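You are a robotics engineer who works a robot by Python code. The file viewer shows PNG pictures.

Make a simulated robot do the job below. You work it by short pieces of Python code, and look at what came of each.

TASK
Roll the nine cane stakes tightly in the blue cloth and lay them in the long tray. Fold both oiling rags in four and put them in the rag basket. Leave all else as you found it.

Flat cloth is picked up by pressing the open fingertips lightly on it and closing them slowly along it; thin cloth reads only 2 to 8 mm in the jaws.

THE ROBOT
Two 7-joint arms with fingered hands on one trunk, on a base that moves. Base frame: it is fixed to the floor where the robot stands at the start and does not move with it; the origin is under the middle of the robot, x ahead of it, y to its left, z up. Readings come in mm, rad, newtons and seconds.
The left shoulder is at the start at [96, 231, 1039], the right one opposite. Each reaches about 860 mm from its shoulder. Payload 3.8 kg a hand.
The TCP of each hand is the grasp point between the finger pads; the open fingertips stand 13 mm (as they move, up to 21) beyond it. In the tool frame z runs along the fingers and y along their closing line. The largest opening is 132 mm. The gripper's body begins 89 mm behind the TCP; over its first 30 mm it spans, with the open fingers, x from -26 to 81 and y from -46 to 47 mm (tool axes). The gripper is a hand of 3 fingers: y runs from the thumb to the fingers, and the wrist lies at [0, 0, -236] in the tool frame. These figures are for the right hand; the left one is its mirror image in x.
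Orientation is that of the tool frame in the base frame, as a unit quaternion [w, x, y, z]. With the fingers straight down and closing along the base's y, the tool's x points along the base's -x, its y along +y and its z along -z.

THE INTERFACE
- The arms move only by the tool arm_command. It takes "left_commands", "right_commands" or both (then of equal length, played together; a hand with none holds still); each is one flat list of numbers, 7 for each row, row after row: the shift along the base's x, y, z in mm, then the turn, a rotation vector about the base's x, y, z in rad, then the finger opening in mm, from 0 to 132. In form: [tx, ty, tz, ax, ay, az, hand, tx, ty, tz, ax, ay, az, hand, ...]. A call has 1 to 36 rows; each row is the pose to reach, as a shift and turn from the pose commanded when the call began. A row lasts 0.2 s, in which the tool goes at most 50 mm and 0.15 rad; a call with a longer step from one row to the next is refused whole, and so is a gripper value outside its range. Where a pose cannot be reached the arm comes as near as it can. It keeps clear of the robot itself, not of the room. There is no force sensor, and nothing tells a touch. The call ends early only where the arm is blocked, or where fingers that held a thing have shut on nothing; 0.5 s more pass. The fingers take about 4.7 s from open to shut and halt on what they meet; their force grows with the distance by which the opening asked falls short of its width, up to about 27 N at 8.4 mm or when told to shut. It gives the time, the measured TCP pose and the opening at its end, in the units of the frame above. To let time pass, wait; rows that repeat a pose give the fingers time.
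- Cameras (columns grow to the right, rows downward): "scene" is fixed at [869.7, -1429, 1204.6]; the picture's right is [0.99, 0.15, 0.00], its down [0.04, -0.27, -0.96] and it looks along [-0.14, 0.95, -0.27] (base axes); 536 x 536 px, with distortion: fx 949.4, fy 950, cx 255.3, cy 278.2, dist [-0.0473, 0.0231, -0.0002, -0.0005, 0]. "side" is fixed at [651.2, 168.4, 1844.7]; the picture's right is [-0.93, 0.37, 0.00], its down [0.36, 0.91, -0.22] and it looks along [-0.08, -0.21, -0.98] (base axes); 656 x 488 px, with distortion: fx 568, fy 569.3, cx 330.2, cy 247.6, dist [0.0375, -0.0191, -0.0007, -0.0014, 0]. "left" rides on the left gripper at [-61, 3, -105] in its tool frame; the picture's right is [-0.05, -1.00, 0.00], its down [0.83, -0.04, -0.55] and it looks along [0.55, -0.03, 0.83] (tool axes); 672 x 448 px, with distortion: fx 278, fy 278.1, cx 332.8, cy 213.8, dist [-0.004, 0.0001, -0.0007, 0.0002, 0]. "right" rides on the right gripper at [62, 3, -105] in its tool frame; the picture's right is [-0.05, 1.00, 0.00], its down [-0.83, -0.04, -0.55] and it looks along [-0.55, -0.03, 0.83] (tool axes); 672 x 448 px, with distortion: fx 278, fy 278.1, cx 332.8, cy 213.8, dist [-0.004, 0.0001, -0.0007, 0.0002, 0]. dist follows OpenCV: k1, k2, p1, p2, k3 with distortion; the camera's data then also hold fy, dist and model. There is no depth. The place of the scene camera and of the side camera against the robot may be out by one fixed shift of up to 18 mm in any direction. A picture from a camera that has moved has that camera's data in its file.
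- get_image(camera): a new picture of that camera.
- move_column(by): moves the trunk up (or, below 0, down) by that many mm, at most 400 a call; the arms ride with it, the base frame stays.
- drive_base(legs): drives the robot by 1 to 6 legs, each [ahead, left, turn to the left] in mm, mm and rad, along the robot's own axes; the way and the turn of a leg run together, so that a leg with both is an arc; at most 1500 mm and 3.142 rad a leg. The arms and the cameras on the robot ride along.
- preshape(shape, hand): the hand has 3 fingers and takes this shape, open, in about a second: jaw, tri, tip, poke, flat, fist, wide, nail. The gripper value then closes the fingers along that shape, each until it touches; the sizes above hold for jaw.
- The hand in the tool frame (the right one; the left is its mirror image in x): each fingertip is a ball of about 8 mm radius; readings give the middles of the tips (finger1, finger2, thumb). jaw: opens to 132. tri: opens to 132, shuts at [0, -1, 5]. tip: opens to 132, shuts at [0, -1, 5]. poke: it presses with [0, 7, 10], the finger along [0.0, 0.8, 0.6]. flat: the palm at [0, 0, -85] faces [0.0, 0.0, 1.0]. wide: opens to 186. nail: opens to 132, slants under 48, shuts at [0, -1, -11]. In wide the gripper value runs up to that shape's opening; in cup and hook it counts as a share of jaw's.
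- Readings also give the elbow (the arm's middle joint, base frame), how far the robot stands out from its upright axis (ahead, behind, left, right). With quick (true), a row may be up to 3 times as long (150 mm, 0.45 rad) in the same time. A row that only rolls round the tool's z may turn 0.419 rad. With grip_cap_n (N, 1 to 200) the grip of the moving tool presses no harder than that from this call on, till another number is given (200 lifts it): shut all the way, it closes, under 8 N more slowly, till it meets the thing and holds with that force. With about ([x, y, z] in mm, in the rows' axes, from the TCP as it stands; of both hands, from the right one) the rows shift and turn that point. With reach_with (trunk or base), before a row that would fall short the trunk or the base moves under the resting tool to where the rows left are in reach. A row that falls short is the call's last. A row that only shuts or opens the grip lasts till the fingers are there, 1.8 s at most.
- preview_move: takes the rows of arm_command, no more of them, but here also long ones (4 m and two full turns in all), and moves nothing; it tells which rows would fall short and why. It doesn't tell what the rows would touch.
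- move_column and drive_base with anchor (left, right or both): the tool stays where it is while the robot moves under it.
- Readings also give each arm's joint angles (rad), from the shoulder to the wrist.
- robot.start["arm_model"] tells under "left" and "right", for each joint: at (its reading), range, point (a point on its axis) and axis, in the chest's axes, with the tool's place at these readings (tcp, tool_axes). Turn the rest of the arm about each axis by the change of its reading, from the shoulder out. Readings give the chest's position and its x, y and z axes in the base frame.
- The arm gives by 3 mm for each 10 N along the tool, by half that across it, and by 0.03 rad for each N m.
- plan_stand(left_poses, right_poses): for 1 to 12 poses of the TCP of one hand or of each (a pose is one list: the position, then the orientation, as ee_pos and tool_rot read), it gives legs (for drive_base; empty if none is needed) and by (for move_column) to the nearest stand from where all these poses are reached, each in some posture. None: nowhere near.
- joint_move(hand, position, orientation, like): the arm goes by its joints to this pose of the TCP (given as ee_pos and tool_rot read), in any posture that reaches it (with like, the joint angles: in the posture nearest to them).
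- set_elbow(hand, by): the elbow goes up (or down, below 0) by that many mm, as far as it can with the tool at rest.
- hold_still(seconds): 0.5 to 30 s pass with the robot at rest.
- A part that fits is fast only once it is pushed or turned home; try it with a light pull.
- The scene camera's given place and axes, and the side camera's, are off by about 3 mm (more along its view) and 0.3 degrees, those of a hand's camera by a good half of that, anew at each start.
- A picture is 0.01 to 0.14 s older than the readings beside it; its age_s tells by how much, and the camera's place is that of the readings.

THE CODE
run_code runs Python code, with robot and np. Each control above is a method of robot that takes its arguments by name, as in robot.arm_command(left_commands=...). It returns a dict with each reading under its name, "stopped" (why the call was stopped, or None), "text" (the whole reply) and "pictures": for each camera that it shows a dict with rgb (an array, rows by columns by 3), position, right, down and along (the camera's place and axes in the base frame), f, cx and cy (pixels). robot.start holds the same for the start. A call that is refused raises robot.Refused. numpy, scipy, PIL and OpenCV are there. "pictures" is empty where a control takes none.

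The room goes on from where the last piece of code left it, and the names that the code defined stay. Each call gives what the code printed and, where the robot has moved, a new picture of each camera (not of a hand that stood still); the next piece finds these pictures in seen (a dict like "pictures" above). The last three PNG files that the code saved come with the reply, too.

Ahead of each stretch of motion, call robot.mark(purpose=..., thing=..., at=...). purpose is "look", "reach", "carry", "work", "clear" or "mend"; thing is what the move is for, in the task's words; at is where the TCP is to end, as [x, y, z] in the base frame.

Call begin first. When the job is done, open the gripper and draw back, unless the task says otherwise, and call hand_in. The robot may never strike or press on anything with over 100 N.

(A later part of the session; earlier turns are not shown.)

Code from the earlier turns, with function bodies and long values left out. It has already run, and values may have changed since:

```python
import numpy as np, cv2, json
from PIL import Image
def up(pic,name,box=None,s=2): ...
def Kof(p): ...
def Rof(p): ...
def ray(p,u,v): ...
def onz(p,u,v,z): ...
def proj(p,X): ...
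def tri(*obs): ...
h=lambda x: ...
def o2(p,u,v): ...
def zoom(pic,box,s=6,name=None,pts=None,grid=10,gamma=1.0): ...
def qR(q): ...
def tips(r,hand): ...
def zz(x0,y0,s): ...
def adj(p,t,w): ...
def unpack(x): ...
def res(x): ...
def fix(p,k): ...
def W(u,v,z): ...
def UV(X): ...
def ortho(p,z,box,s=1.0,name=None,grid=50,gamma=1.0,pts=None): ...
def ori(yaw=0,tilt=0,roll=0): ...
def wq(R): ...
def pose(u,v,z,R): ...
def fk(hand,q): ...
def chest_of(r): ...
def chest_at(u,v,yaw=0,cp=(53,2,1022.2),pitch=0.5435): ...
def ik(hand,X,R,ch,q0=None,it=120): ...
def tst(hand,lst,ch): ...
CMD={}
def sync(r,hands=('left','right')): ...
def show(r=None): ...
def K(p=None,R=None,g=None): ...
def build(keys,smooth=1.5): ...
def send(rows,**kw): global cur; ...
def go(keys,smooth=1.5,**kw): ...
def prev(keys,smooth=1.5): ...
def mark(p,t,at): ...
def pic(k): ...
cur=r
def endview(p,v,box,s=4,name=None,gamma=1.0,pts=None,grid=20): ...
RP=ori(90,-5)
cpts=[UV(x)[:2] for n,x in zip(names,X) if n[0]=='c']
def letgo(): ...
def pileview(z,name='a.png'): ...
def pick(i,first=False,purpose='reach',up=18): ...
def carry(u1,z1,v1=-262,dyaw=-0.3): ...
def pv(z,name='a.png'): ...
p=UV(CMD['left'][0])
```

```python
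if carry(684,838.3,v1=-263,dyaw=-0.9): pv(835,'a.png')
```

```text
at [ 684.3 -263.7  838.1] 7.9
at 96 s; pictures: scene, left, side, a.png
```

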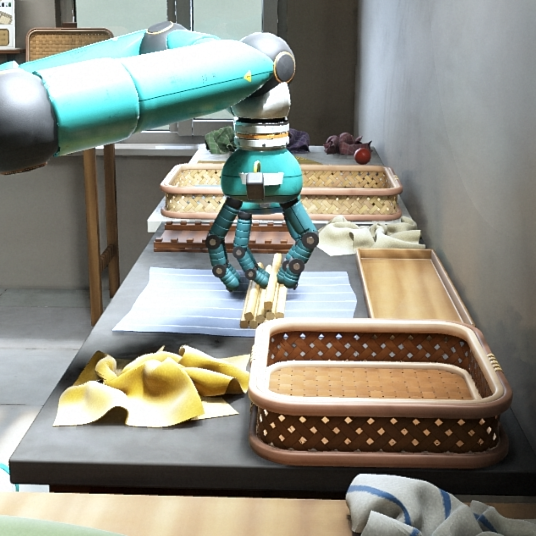

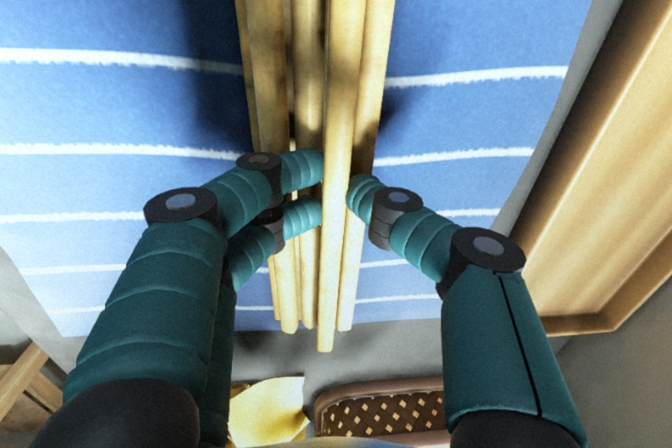

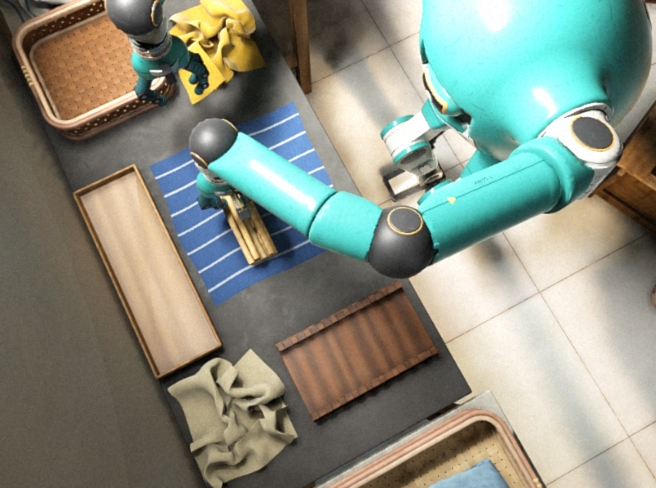

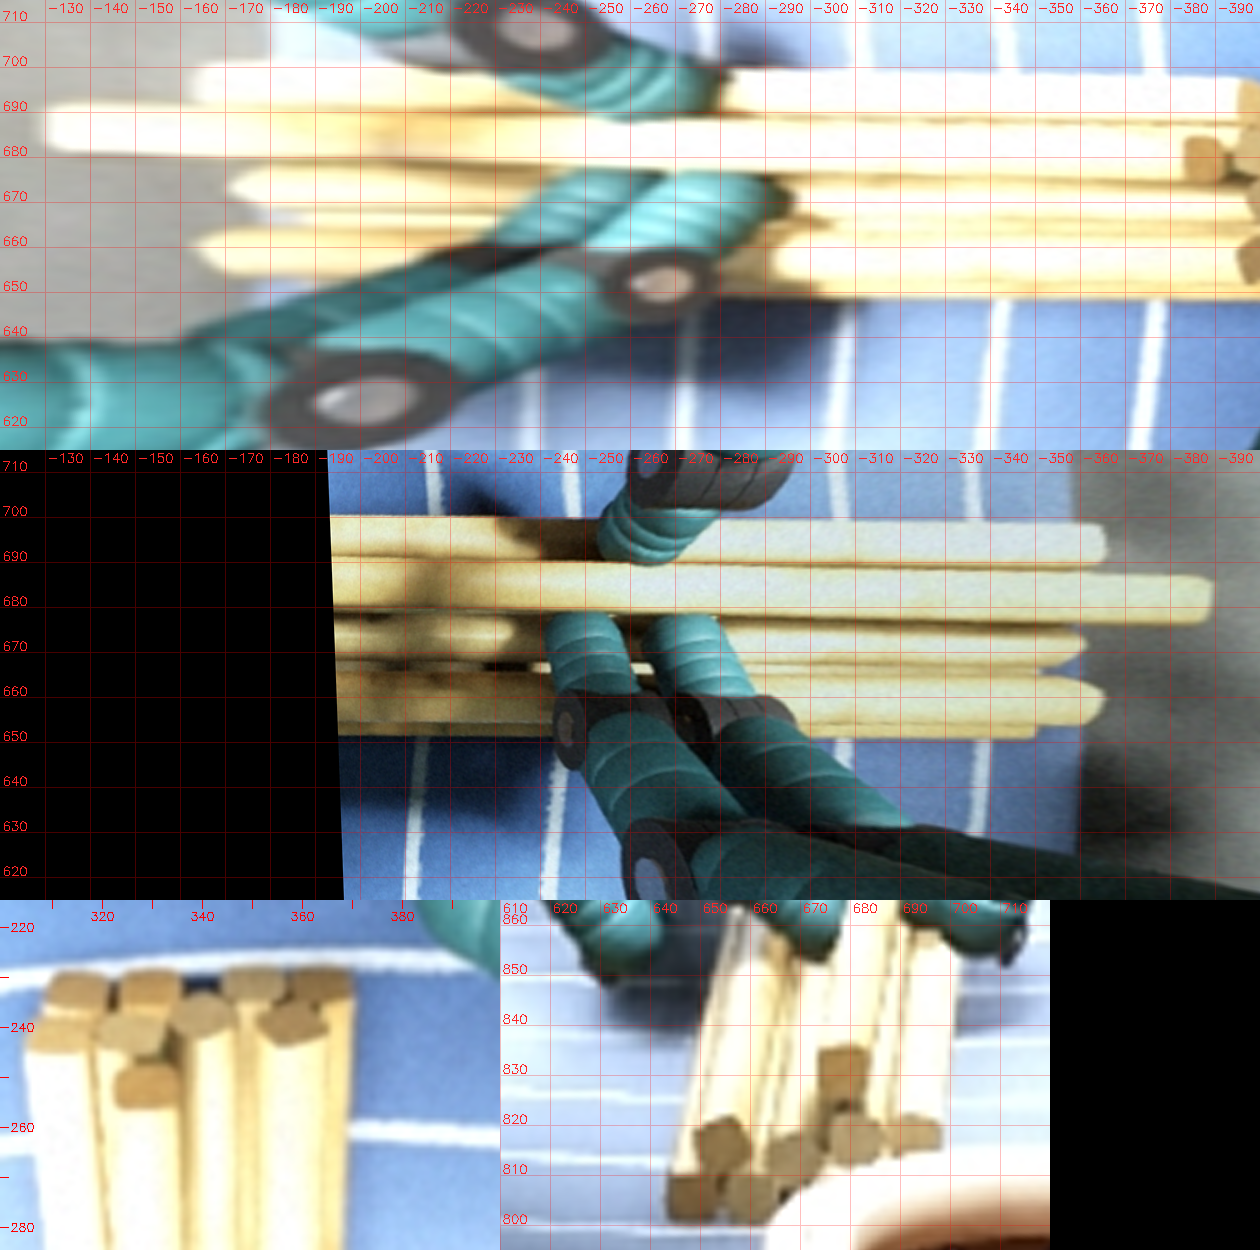

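```python
letgo()
RC=ori(90,1)
keys=[dict(L=((684,-263,856),RP,15.5),v=16),dict(L=((735,-200,858),RC,28),R=((745,-375,862),RC,28),v=26),dict(L=((763,-182,832),RC,28),R=((759,-342,832),RC,28),v=16)]
prev(keys)
mark('reach','blue cloth',(761,-262,815))
r=go(keys);show()
pl=pic('left');pr=pic('right')
Tl=UV(tips(cur,'left'));Tr=UV(tips(cur,'right'));print(Tl,Tr)
A=ortho(pl,801,(630,830,-420,-100),4,pts=cpts+[t[:2] for t in Tl],grid=20);B=ortho(pr,801,(630,830,-420,-100),4,pts=cpts+[t[:2] for t in Tr],grid=20)
Image.fromarray(A).save('a.png');Image.fromarray(B).save('b.png')
```

```text
11 rows: every row is in reach
left fingertips at the last pose, as now bent (base frame): [[762.0, -90.0, 826.0], [765.0, -114.0, 826.0], [794.0, -99.0, 827.0]]
right fingertips at the last pose, as now bent (base frame): [[759.0, -275.0, 828.0], [756.0, -251.0, 828.0], [824.0, -256.0, 827.0]]
left uvz [ 763.4 -182.4  832. ] w 25.6 zax [-0.01 -0.   -1.  ] yax [-1.    0.    0.01] tips [[-11.7, 21.9, 6.5], [11.6, 21.0, 5.9], [-0.4, -23.1, 4.2]] q [ 2.27  0.6  -1.68  0.84 -1.2   1.48  0.69] elb [ 521.  -13. 1087.]
right uvz [ 759.2 -342.   831.6] w 28.8 zax [-0.02  0.   -1.  ] yax [-1.   -0.    0.02] tips [[12.0, 22.9, 4.8], [-12.2, 21.4, 4.6], [-0.1, -23.1, 3.5]] q [ 2.13  0.68 -1.36  0.94  1.67 -1.61 -2.4 ] elb [ 524. -521. 1057.]
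t 100.1 stopped None
[[ 741.50967117 -170.60069349  825.72474468]
 [ 742.34156137 -193.90210943  826.36659634]
 [ 786.49648483 -182.04136718  827.53515414]] [[ 736.22507323 -354.0907855   827.17748208]
 [ 737.63388043 -329.88528257  827.37468845]
 [ 782.19297118 -341.81195617  827.70918573]]
at 100 s; pictures: scene, right, left, side, a.png, b.png
```

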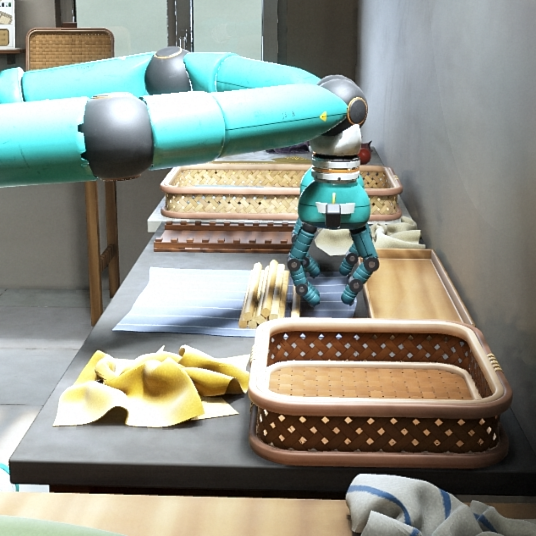

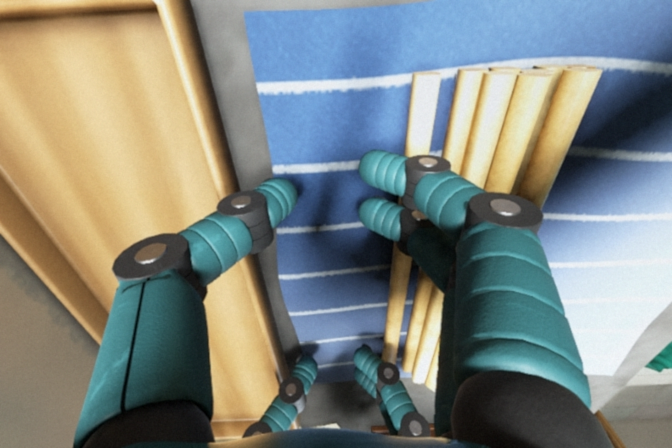

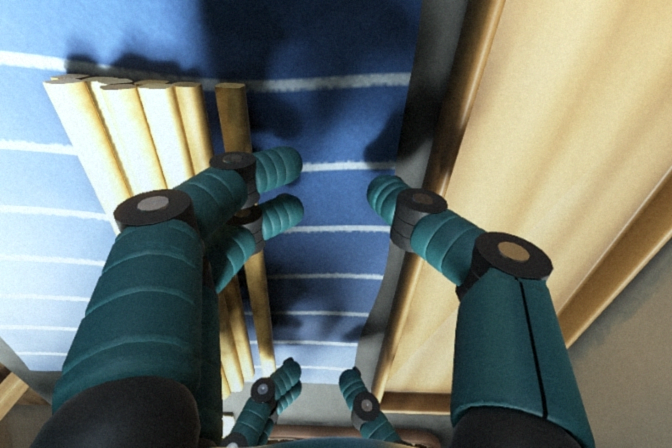

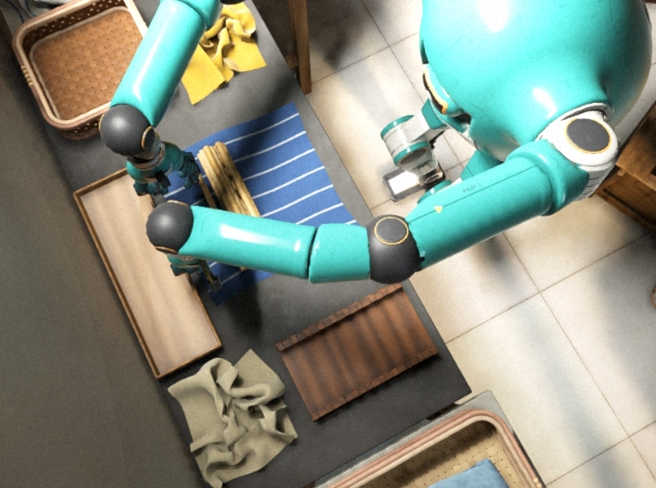

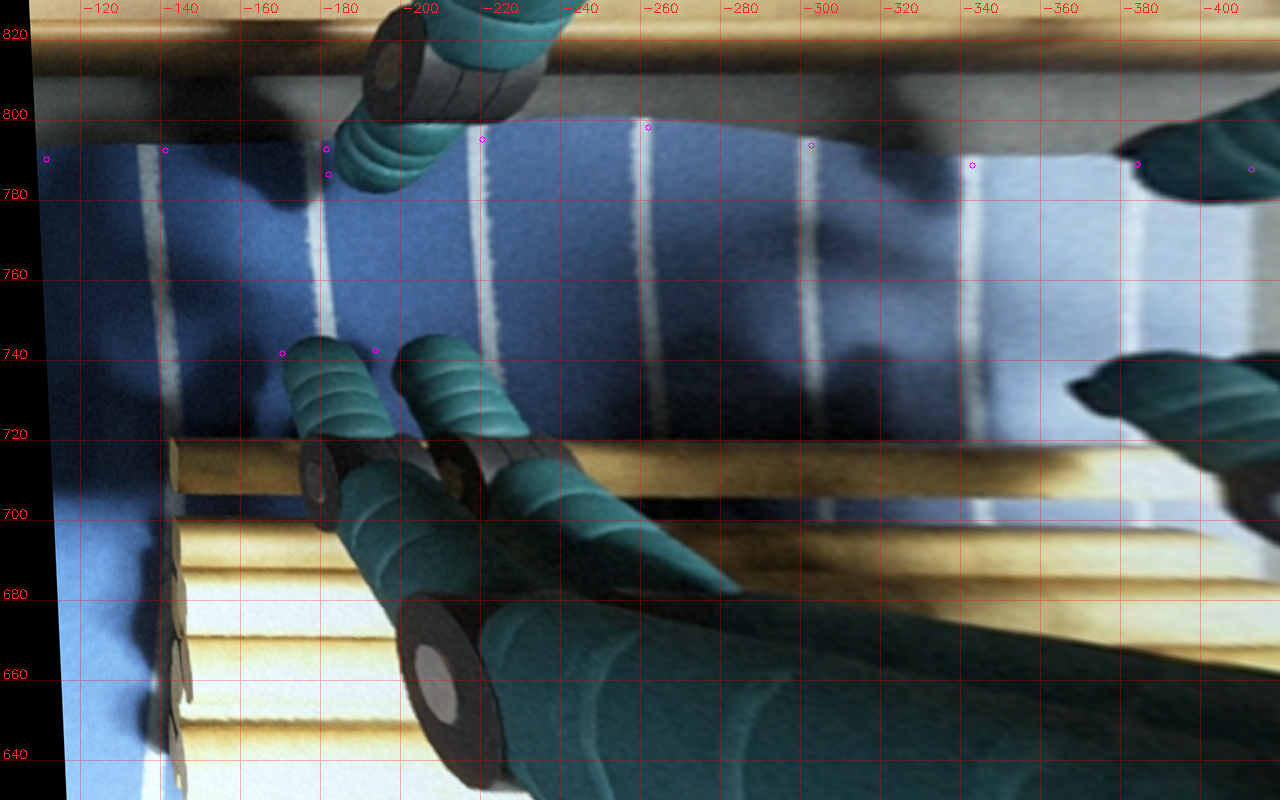

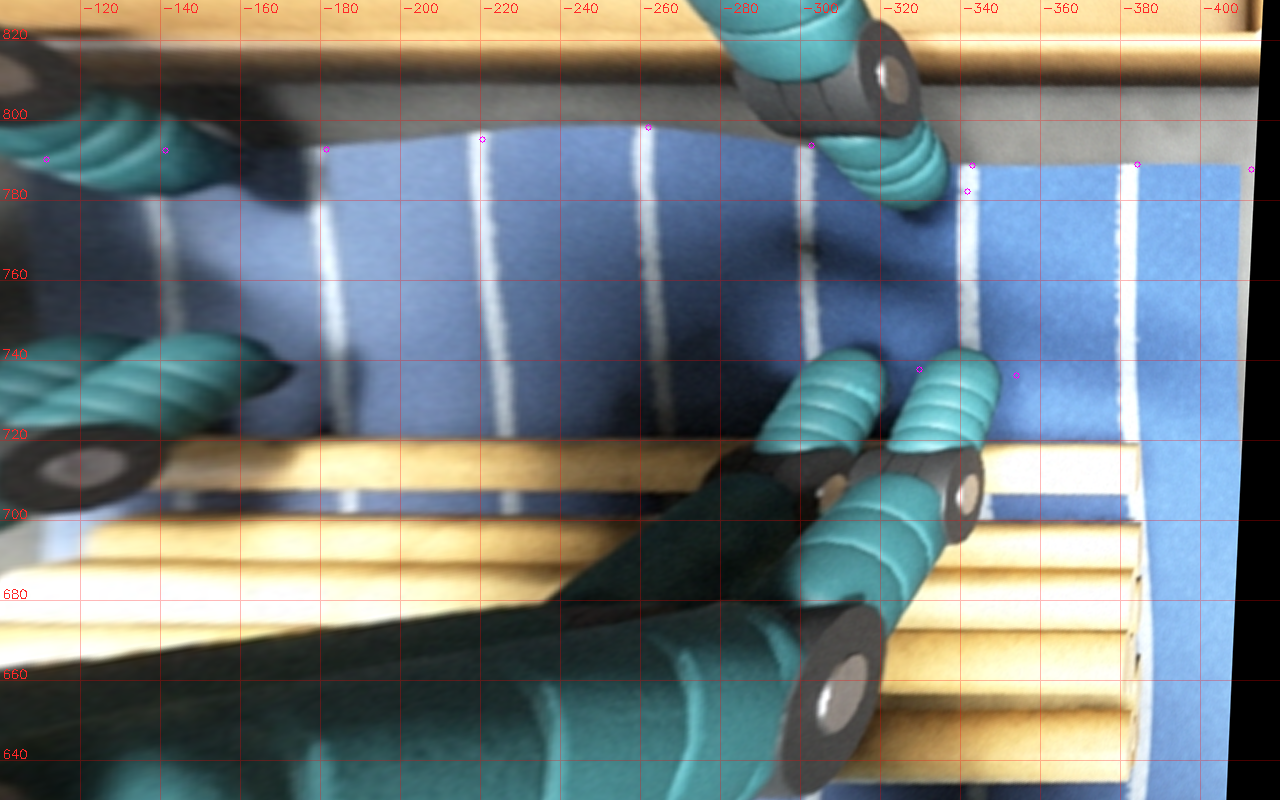

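```python
ps=pic('scene')
endview(ps,-385,(610,760,790,870),9,'a.png',grid=10,gamma=1.2)
A=zoom(pl,(30,55,270,135),5);B=zoom(pr,(390,45,630,125),5)
Image.fromarray(np.vstack([A,B])).save('b.png')
```

```text
at 100 s; pictures: a.png, b.png
```

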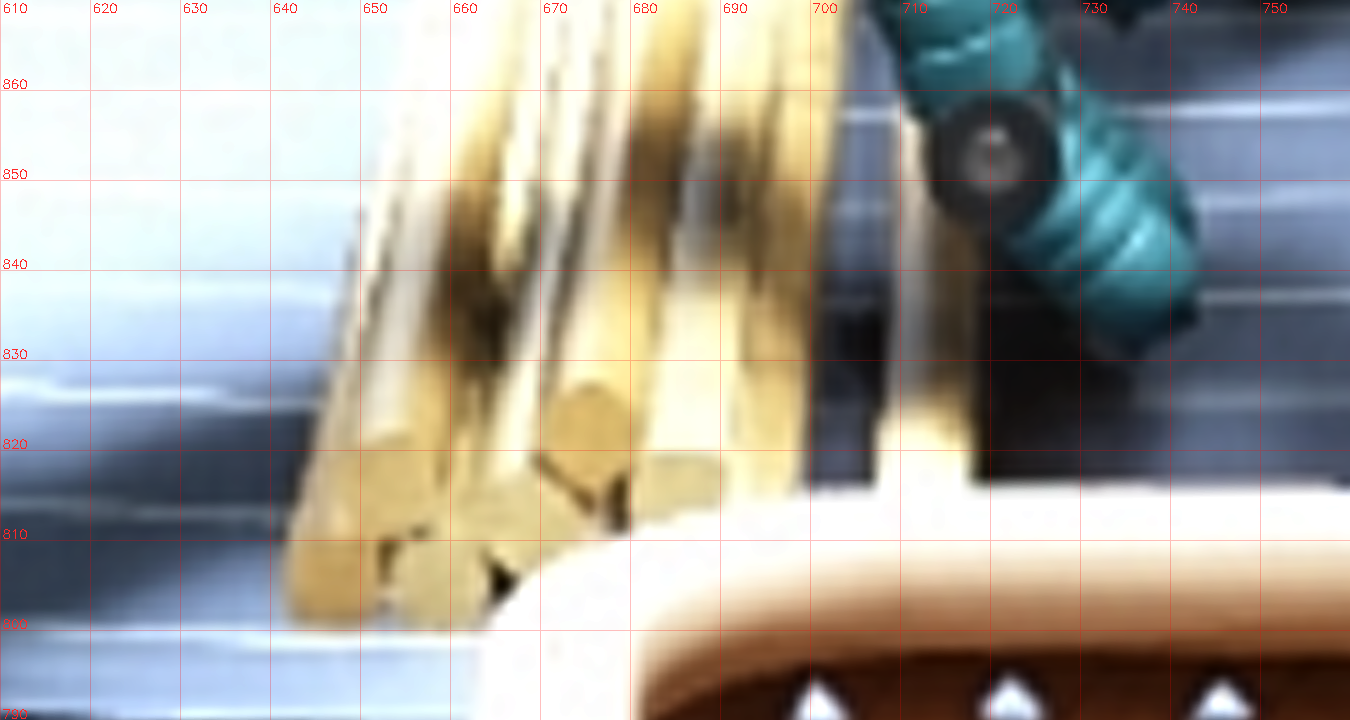

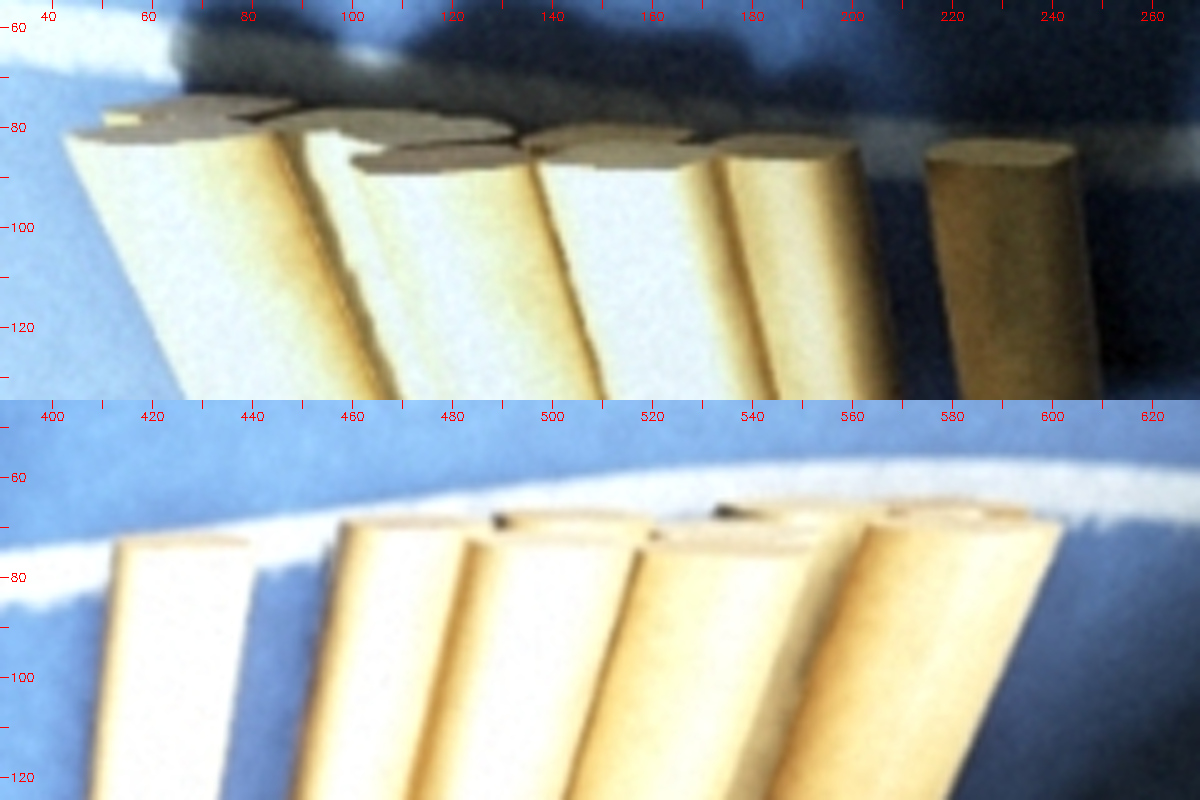

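```python
RC=ori(90,1.5)
r=go([dict(L=((765,-182,820),RC,28),R=((760.5,-342,820),RC,28),v=7),dict(L=((765,-182,813.5),RC,28),R=((760.5,-342,813.5),RC,28),v=3)],smooth=1);show()
pl=pic('left');pr=pic('right')
A=zoom(pl,(200,100,480,400),2.4);B=zoom(pr,(200,100,480,400),2.4)
Image.fromarray(np.hstack([A,B])).save('a.png')
```

```text
left uvz [ 765.9 -183.1  816.9] w 25.9 zax [-0.02 -0.   -1.  ] yax [-1.    0.    0.02] tips [[-11.7, 21.9, 6.5], [11.6, 21.0, 5.9], [-0.2, -22.5, 3.8]] q [ 2.24  0.58 -1.68  0.82 -1.21  1.47  0.67] elb [ 522.  -18. 1077.]
right uvz [ 759.9 -341.9  813.5] w 28.8 zax [-0.02 -0.   -1.  ] yax [-1.   -0.    0.02] tips [[12.0, 22.9, 4.8], [-12.2, 21.4, 4.6], [-0.1, -23.1, 3.5]] q [ 2.1   0.66 -1.36  0.92  1.66 -1.59 -2.41] elb [ 525. -519. 1046.]
t 101.3 stopped None
at 102 s; pictures: scene, right, left, side, a.png
```

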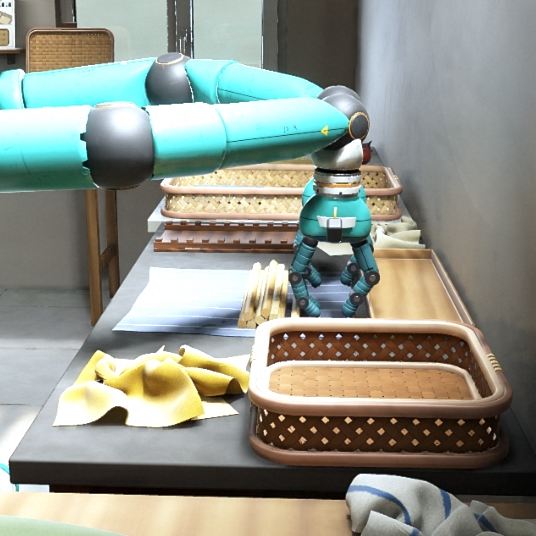

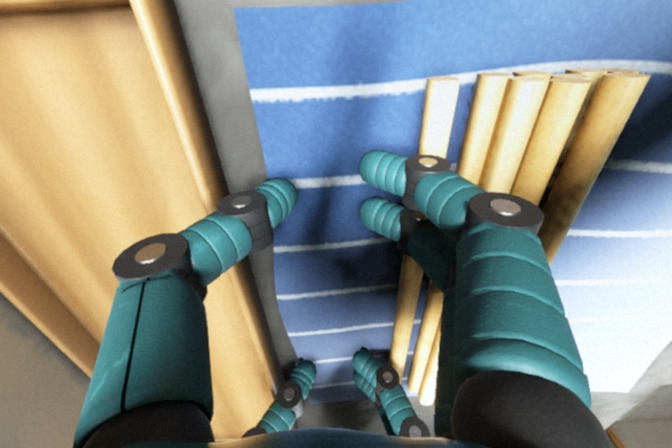

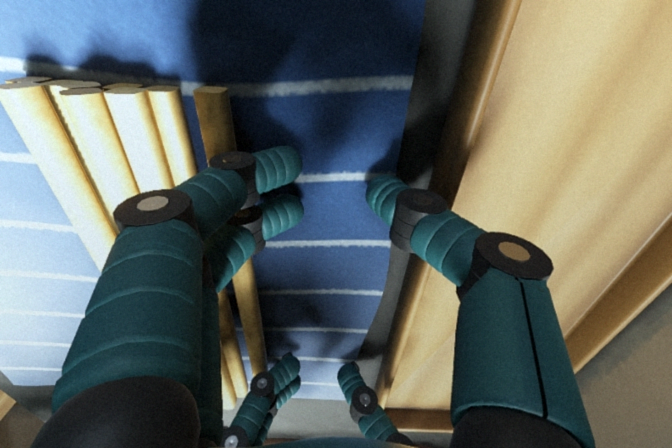

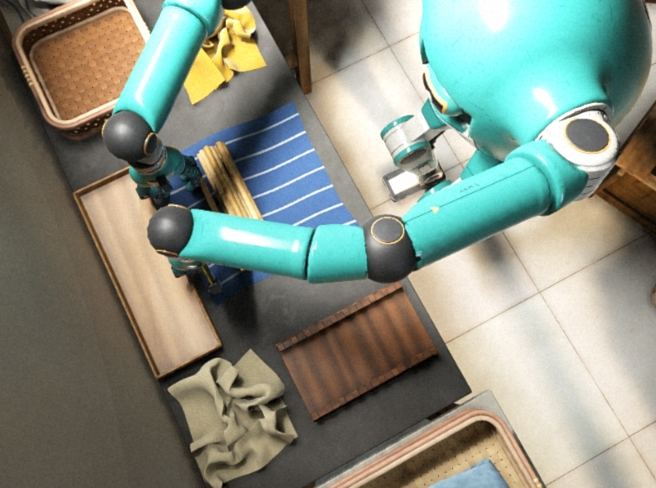

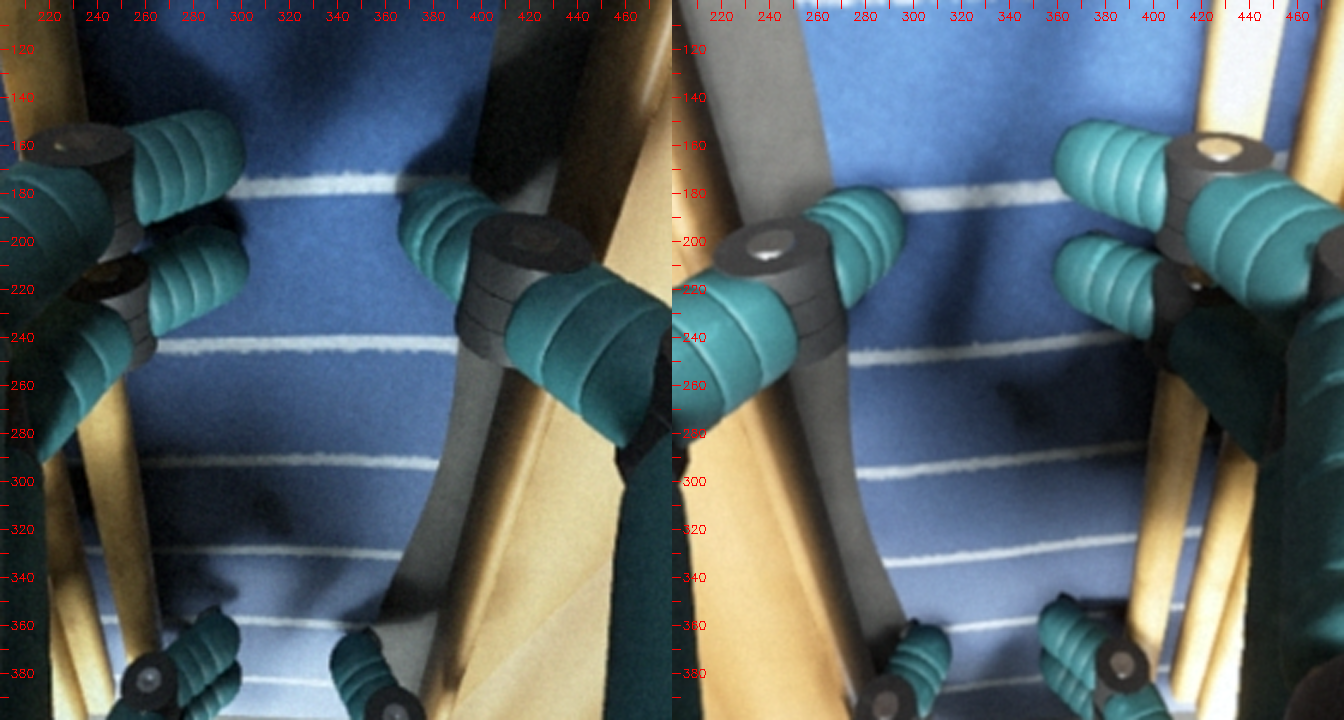

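```python
r=go([dict(L=((765,-182,815),RC,28),R=((760.5,-342,810.5),RC,28),v=3)],smooth=0);show()
```

```text
left uvz [ 765.7 -183.1  816.2] w 29.5 zax [-0.02 -0.   -1.  ] yax [-1.    0.    0.02] tips [[-11.8, 22.0, 4.2], [11.9, 20.6, 5.2], [0.5, -22.7, 3.4]] q [ 2.24  0.57 -1.68  0.81 -1.2   1.47  0.67] elb [ 522.  -19. 1076.]
right uvz [ 759.7 -341.8  810.9] w 28.8 zax [-0.02  0.   -1.  ] yax [-1.   -0.    0.02] tips [[12.0, 22.9, 4.8], [-12.2, 21.4, 4.6], [0.1, -22.0, 3.9]] q [ 2.1   0.66 -1.36  0.93  1.66 -1.59 -2.41] elb [ 525. -519. 1045.]
t 102.2 stopped None
at 102 s; pictures: scene, side
```

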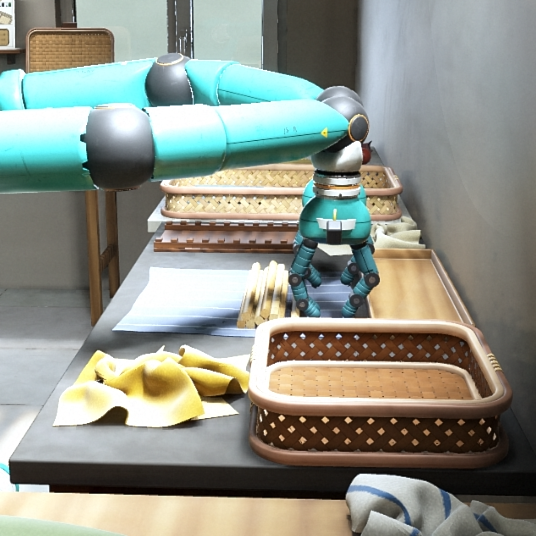

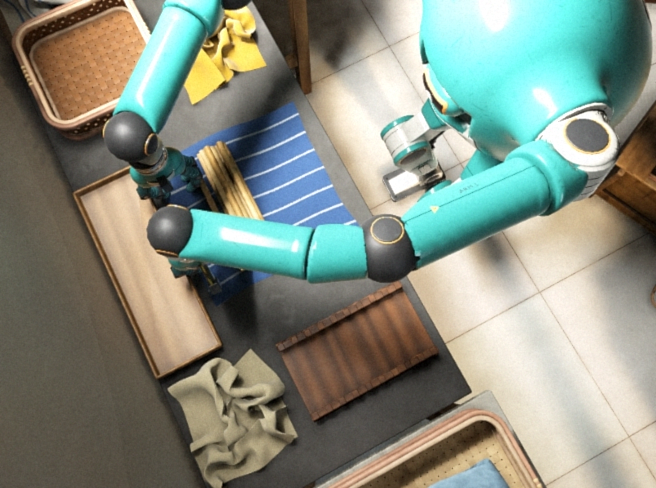

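```python
pl=pic('left');pr=pic('right')
A=zoom(pl,(250,335,390,415),6,gamma=0.7);B=zoom(pr,(270,330,410,410),6,gamma=0.7)
Image.fromarray(np.vstack([A,B])).save('a.png')
A=ortho(pl,801,(700,820,-420,-100),4,pts=cpts,grid=20);B=ortho(pr,801,(700,820,-420,-100),4,pts=cpts,grid=20)
Image.fromarray(np.vstack([A,B])).save('b.png')
r=robot.get_image(camera='left');print({k:r[k] for k in r if 'ee_pos' in k or 'tips' in k})
```

```text
{}
at 103 s; pictures: a.png, b.png
```

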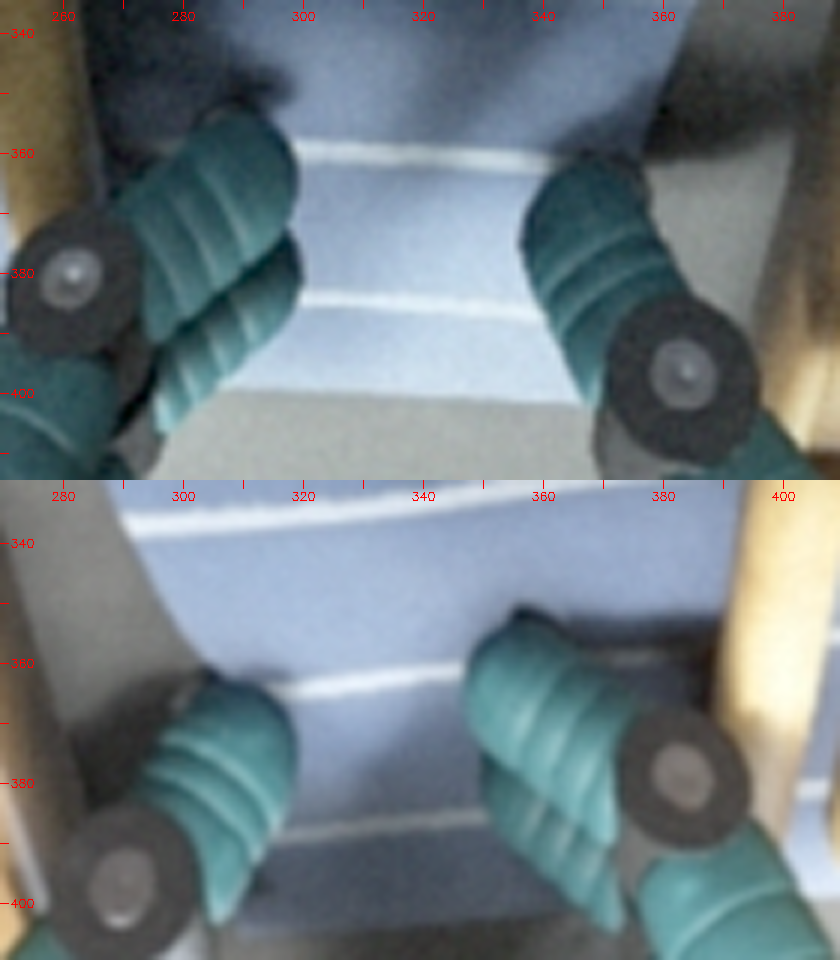

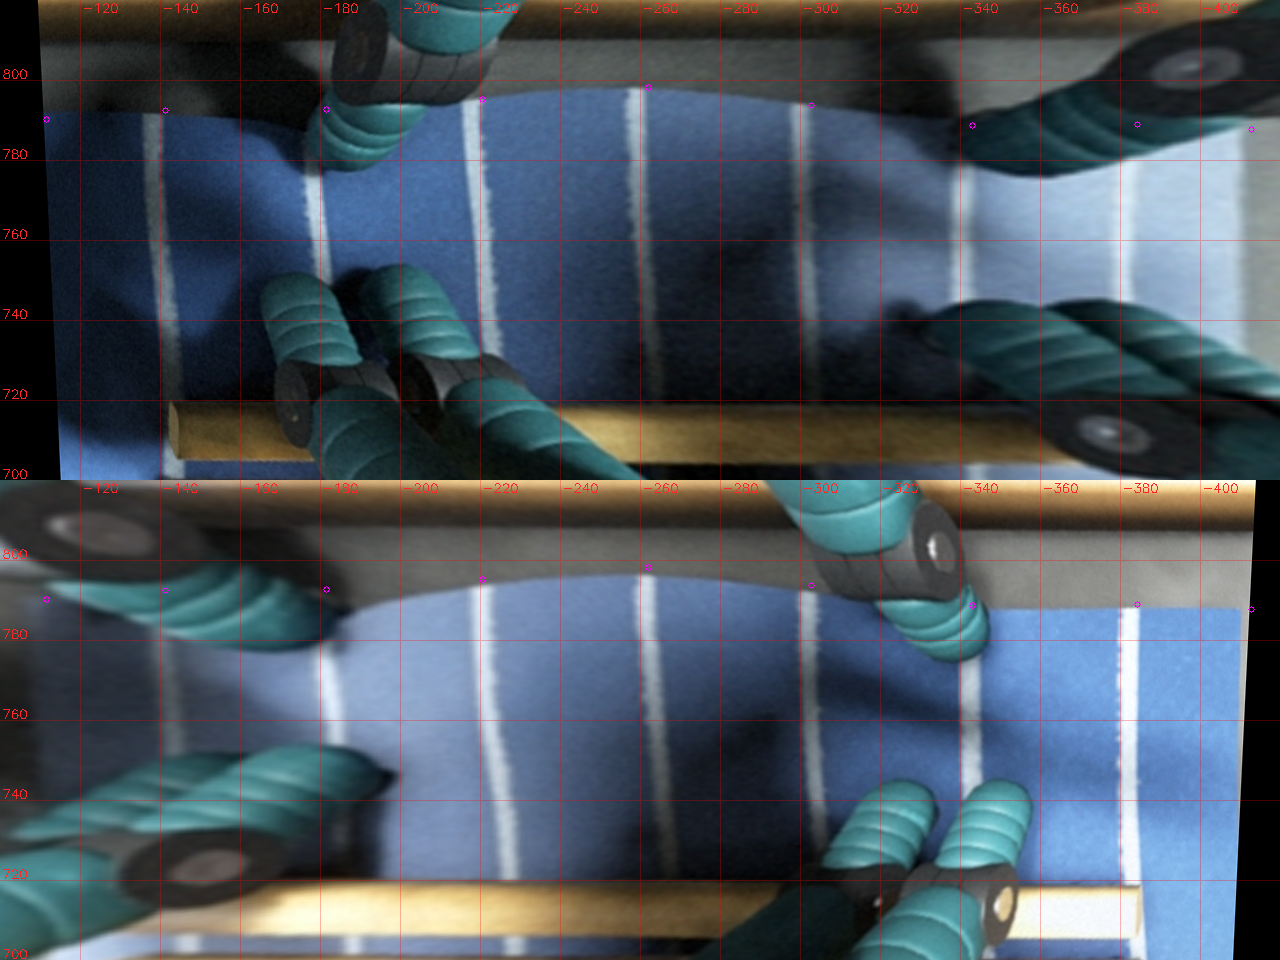

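```python
mark('work','blue cloth',(753,-262,812))
r=go([dict(L=((765,-182,815),RC,28),R=((760.5,-342,808.8),RC,28),n=1),dict(L=((756,-182,815),RC,0),R=((753,-342,808.8),RC,0),n=9),dict(L=(None,None,0),R=(None,None,0),n=2)],smooth=0,grip_cap_n=16);show()
pl=pic('left');pr=pic('right')
A=zoom(pl,(200,100,480,420),2.4,gamma=0.7);B=zoom(pr,(200,100,480,420),2.4,gamma=0.7)
Image.fromarray(np.hstack([A,B])).save('a.png')
```

```text
left uvz [ 756.2 -182.4  816.4] w 0.0 zax [-0.03 -0.   -1.  ] yax [-1.    0.    0.03] tips [[-11.7, 2.6, 5.2], [12.1, 2.5, 6.3], [0.0, -4.2, 3.7]] q [ 2.25  0.61 -1.68  0.89 -1.2   1.46  0.71] elb [ 521.   -8. 1080.]
right uvz [ 752.2 -342.2  809. ] w 5.8 zax [-0.02  0.   -1.  ] yax [-1.   -0.    0.02] tips [[12.4, 6.7, 3.4], [-12.2, 7.7, 4.3], [0.5, -3.7, 1.4]] q [ 2.09  0.69 -1.35  0.99  1.65 -1.58 -2.38] elb [ 524. -528. 1044.]
t 106.0 stopped None
at 106 s; pictures: scene, right, left, side, a.png
```

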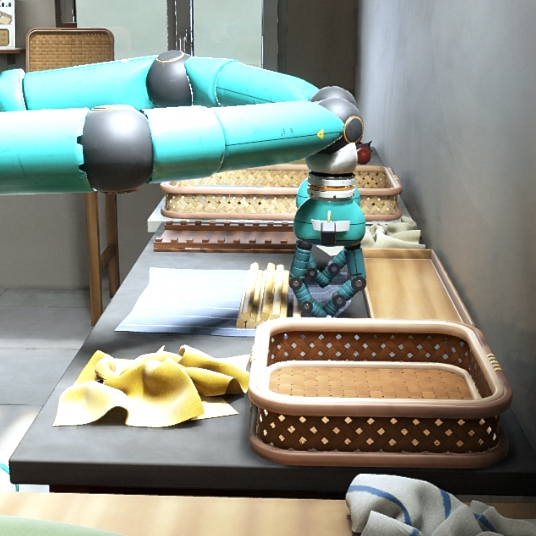

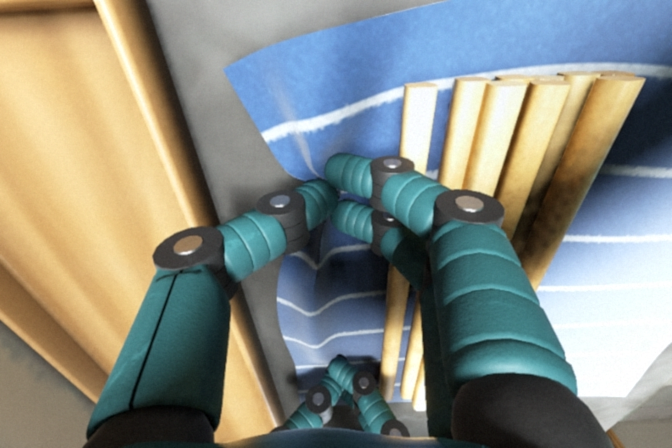

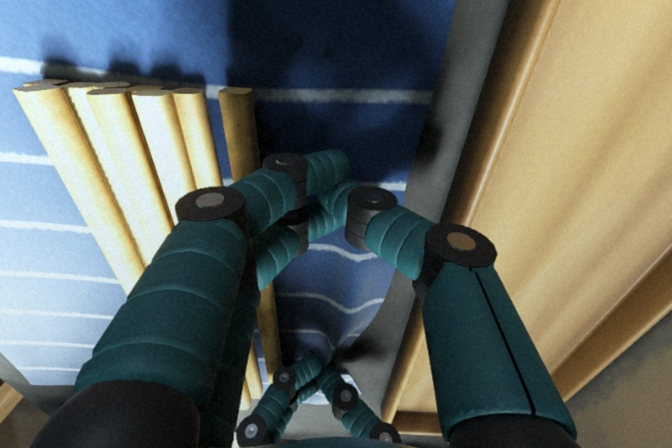

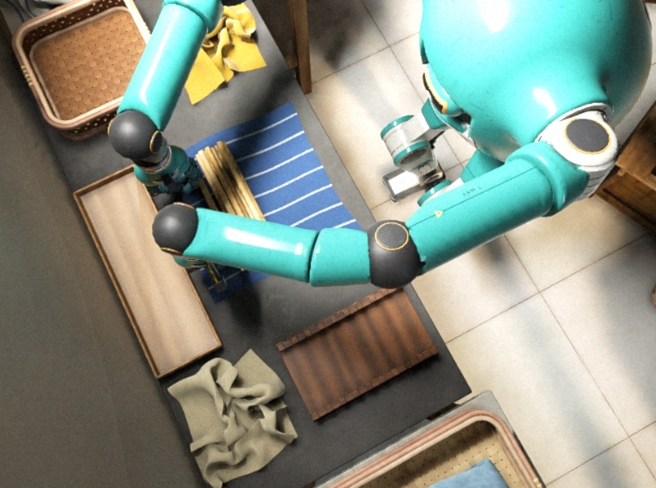

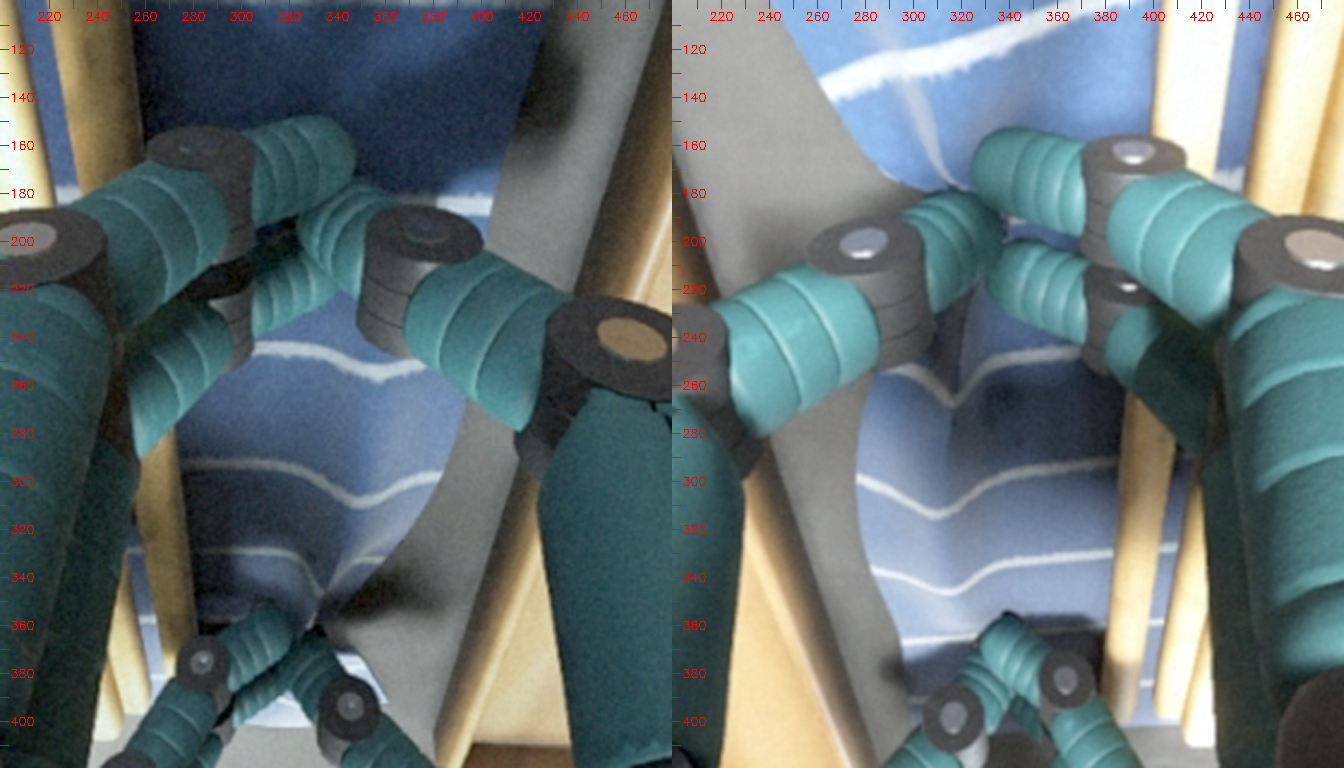

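```python
A=ortho(pl,801,(700,820,-420,-100),4,pts=cpts,grid=20);Image.fromarray(A).save('b.png')
mark('mend','blue cloth',(753,-182,813))
RC2=ori(90,3)
r=go([dict(L=((757,-182,822),RC2,6),n=1.5),dict(L=((761,-182,822),RC2,28),n=4),dict(L=((761,-182,812.3),RC2,28),v=4),dict(L=(None,None,28),n=1)],smooth=0);show()
pl=pic('left');pr=pic('right')
A=zoom(pl,(200,100,480,420),2.4,gamma=0.7);B=zoom(pr,(270,330,410,410),4.8,gamma=0.7)
Image.fromarray(np.hstack([A,np.vstack([B,B*0])])).save('a.png')
```

```text
left uvz [ 762.3 -182.6  816.9] w 28.1 zax [-0.04 -0.   -1.  ] yax [-1.    0.    0.04] tips [[-12.5, 21.7, 5.0], [11.3, 22.2, 4.2], [-0.5, -22.5, 3.8]] q [ 2.24  0.56 -1.67  0.79 -1.19  1.5   0.66] elb [ 522.  -21. 1075.]
right uvz [ 751.9 -342.   809.3] w 4.3 zax [-0.02  0.   -1.  ] yax [-1.   -0.    0.02] tips [[12.1, 6.0, 3.5], [-12.2, 7.7, 4.3], [0.5, -3.7, 1.4]] q [ 2.09  0.69 -1.35  0.99  1.65 -1.58 -2.38] elb [ 524. -528. 1044.]
t 108.7 stopped None
at 109 s; pictures: scene, left, side, b.png, a.png
```

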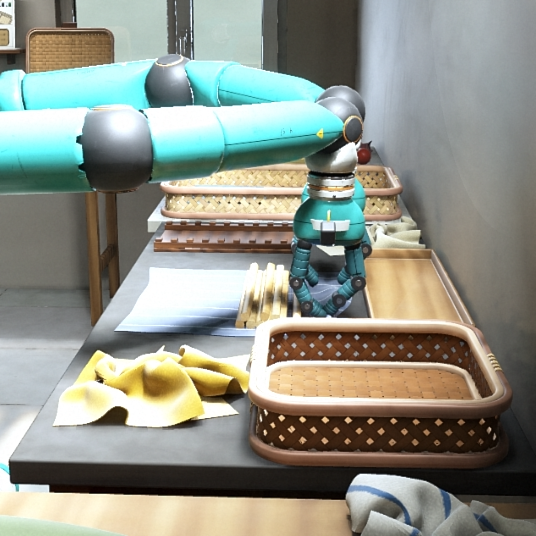

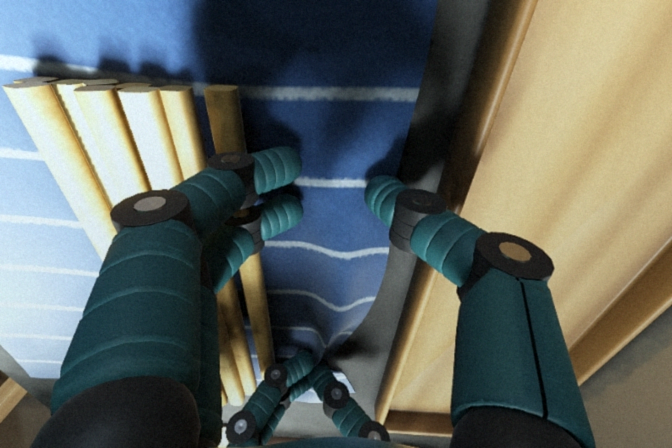

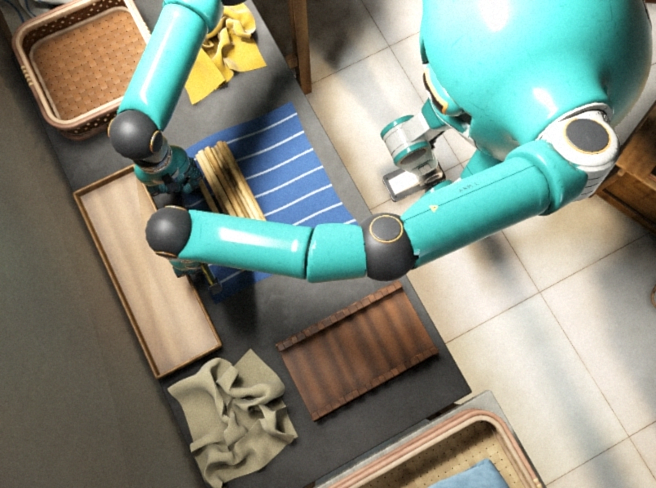

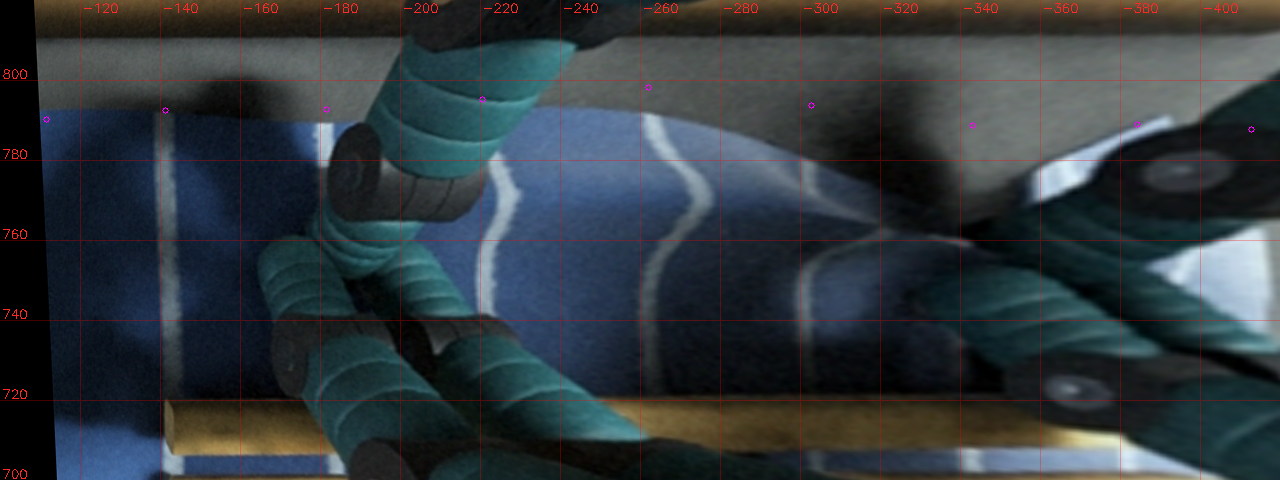

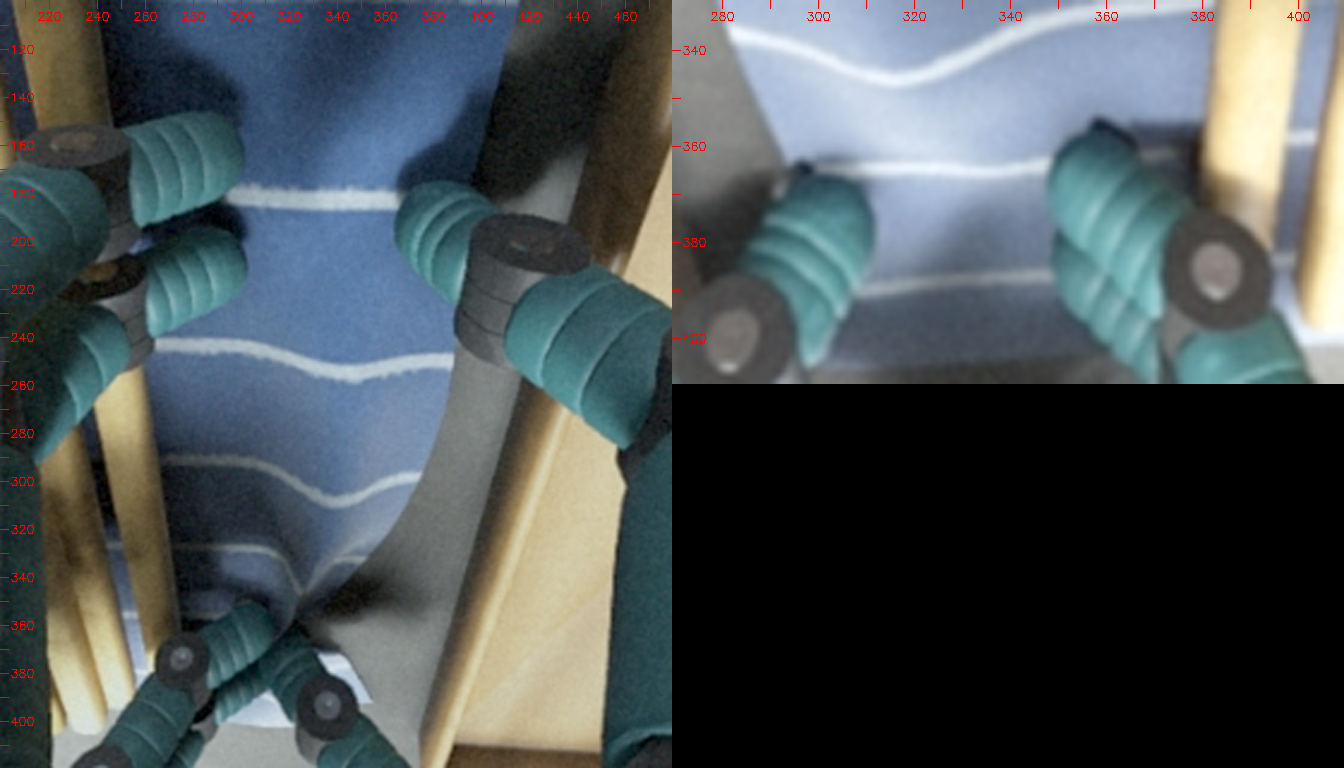

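```python
RC3=ori(90,6.5)
r=go([dict(L=((762,-182,816.3),RC3,28),n=2),dict(L=((757,-182,815.4),RC3,14),n=5)],smooth=0);show()
pl=pic('left');A=zoom(pl,(200,100,480,420),2.4,gamma=0.7)
r=go([dict(L=((753,-182,814.8),RC3,0),n=5),dict(L=(None,None,0),n=2)],smooth=0);show()
pl=pic('left');B=zoom(pl,(200,100,480,420),2.4,gamma=0.7)
Image.fromarray(np.hstack([A,B])).save('a.png')
```

```text
left uvz [ 757.4 -182.3  816.2] w 14.0 zax [-0.11  0.   -0.99] yax [-0.99  0.    0.11] tips [[-12.1, 13.0, 4.1], [12.5, 13.0, 4.1], [0.1, -10.7, 2.1]] q [ 2.23  0.51 -1.66  0.67 -1.16  1.57  0.6 ] elb [ 522.  -37. 1067.]
right uvz [ 752.2 -342.1  809.3] w 4.3 zax [-0.02  0.   -1.  ] yax [-1.   -0.    0.02] tips [[12.1, 6.0, 3.5], [-12.2, 7.7, 4.3], [0.3, -5.0, 0.7]] q [ 2.09  0.69 -1.35  0.99  1.66 -1.59 -2.38] elb [ 524. -528. 1044.]
t 110.5 stopped None
left uvz [ 753.1 -182.9  815.1] w 4.0 zax [-0.11  0.   -0.99] yax [-0.99  0.    0.11] tips [[-12.3, 6.6, 4.3], [12.1, 5.6, 4.6], [-0.4, -6.6, 2.0]] q [ 2.23  0.53 -1.66  0.71 -1.16  1.56  0.62] elb [ 523.  -32. 1069.]
right uvz [ 752.1 -341.8  809.4] w 4.0 zax [-0.02  0.   -1.  ] yax [-1.   -0.    0.02] tips [[12.1, 6.0, 3.5], [-12.2, 7.7, 4.3], [0.3, -5.0, 0.7]] q [ 2.09  0.69 -1.35  0.99  1.66 -1.59 -2.38] elb [ 524. -528. 1044.]
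t 112.7 stopped None
at 113 s; pictures: scene, left, side, a.png
```

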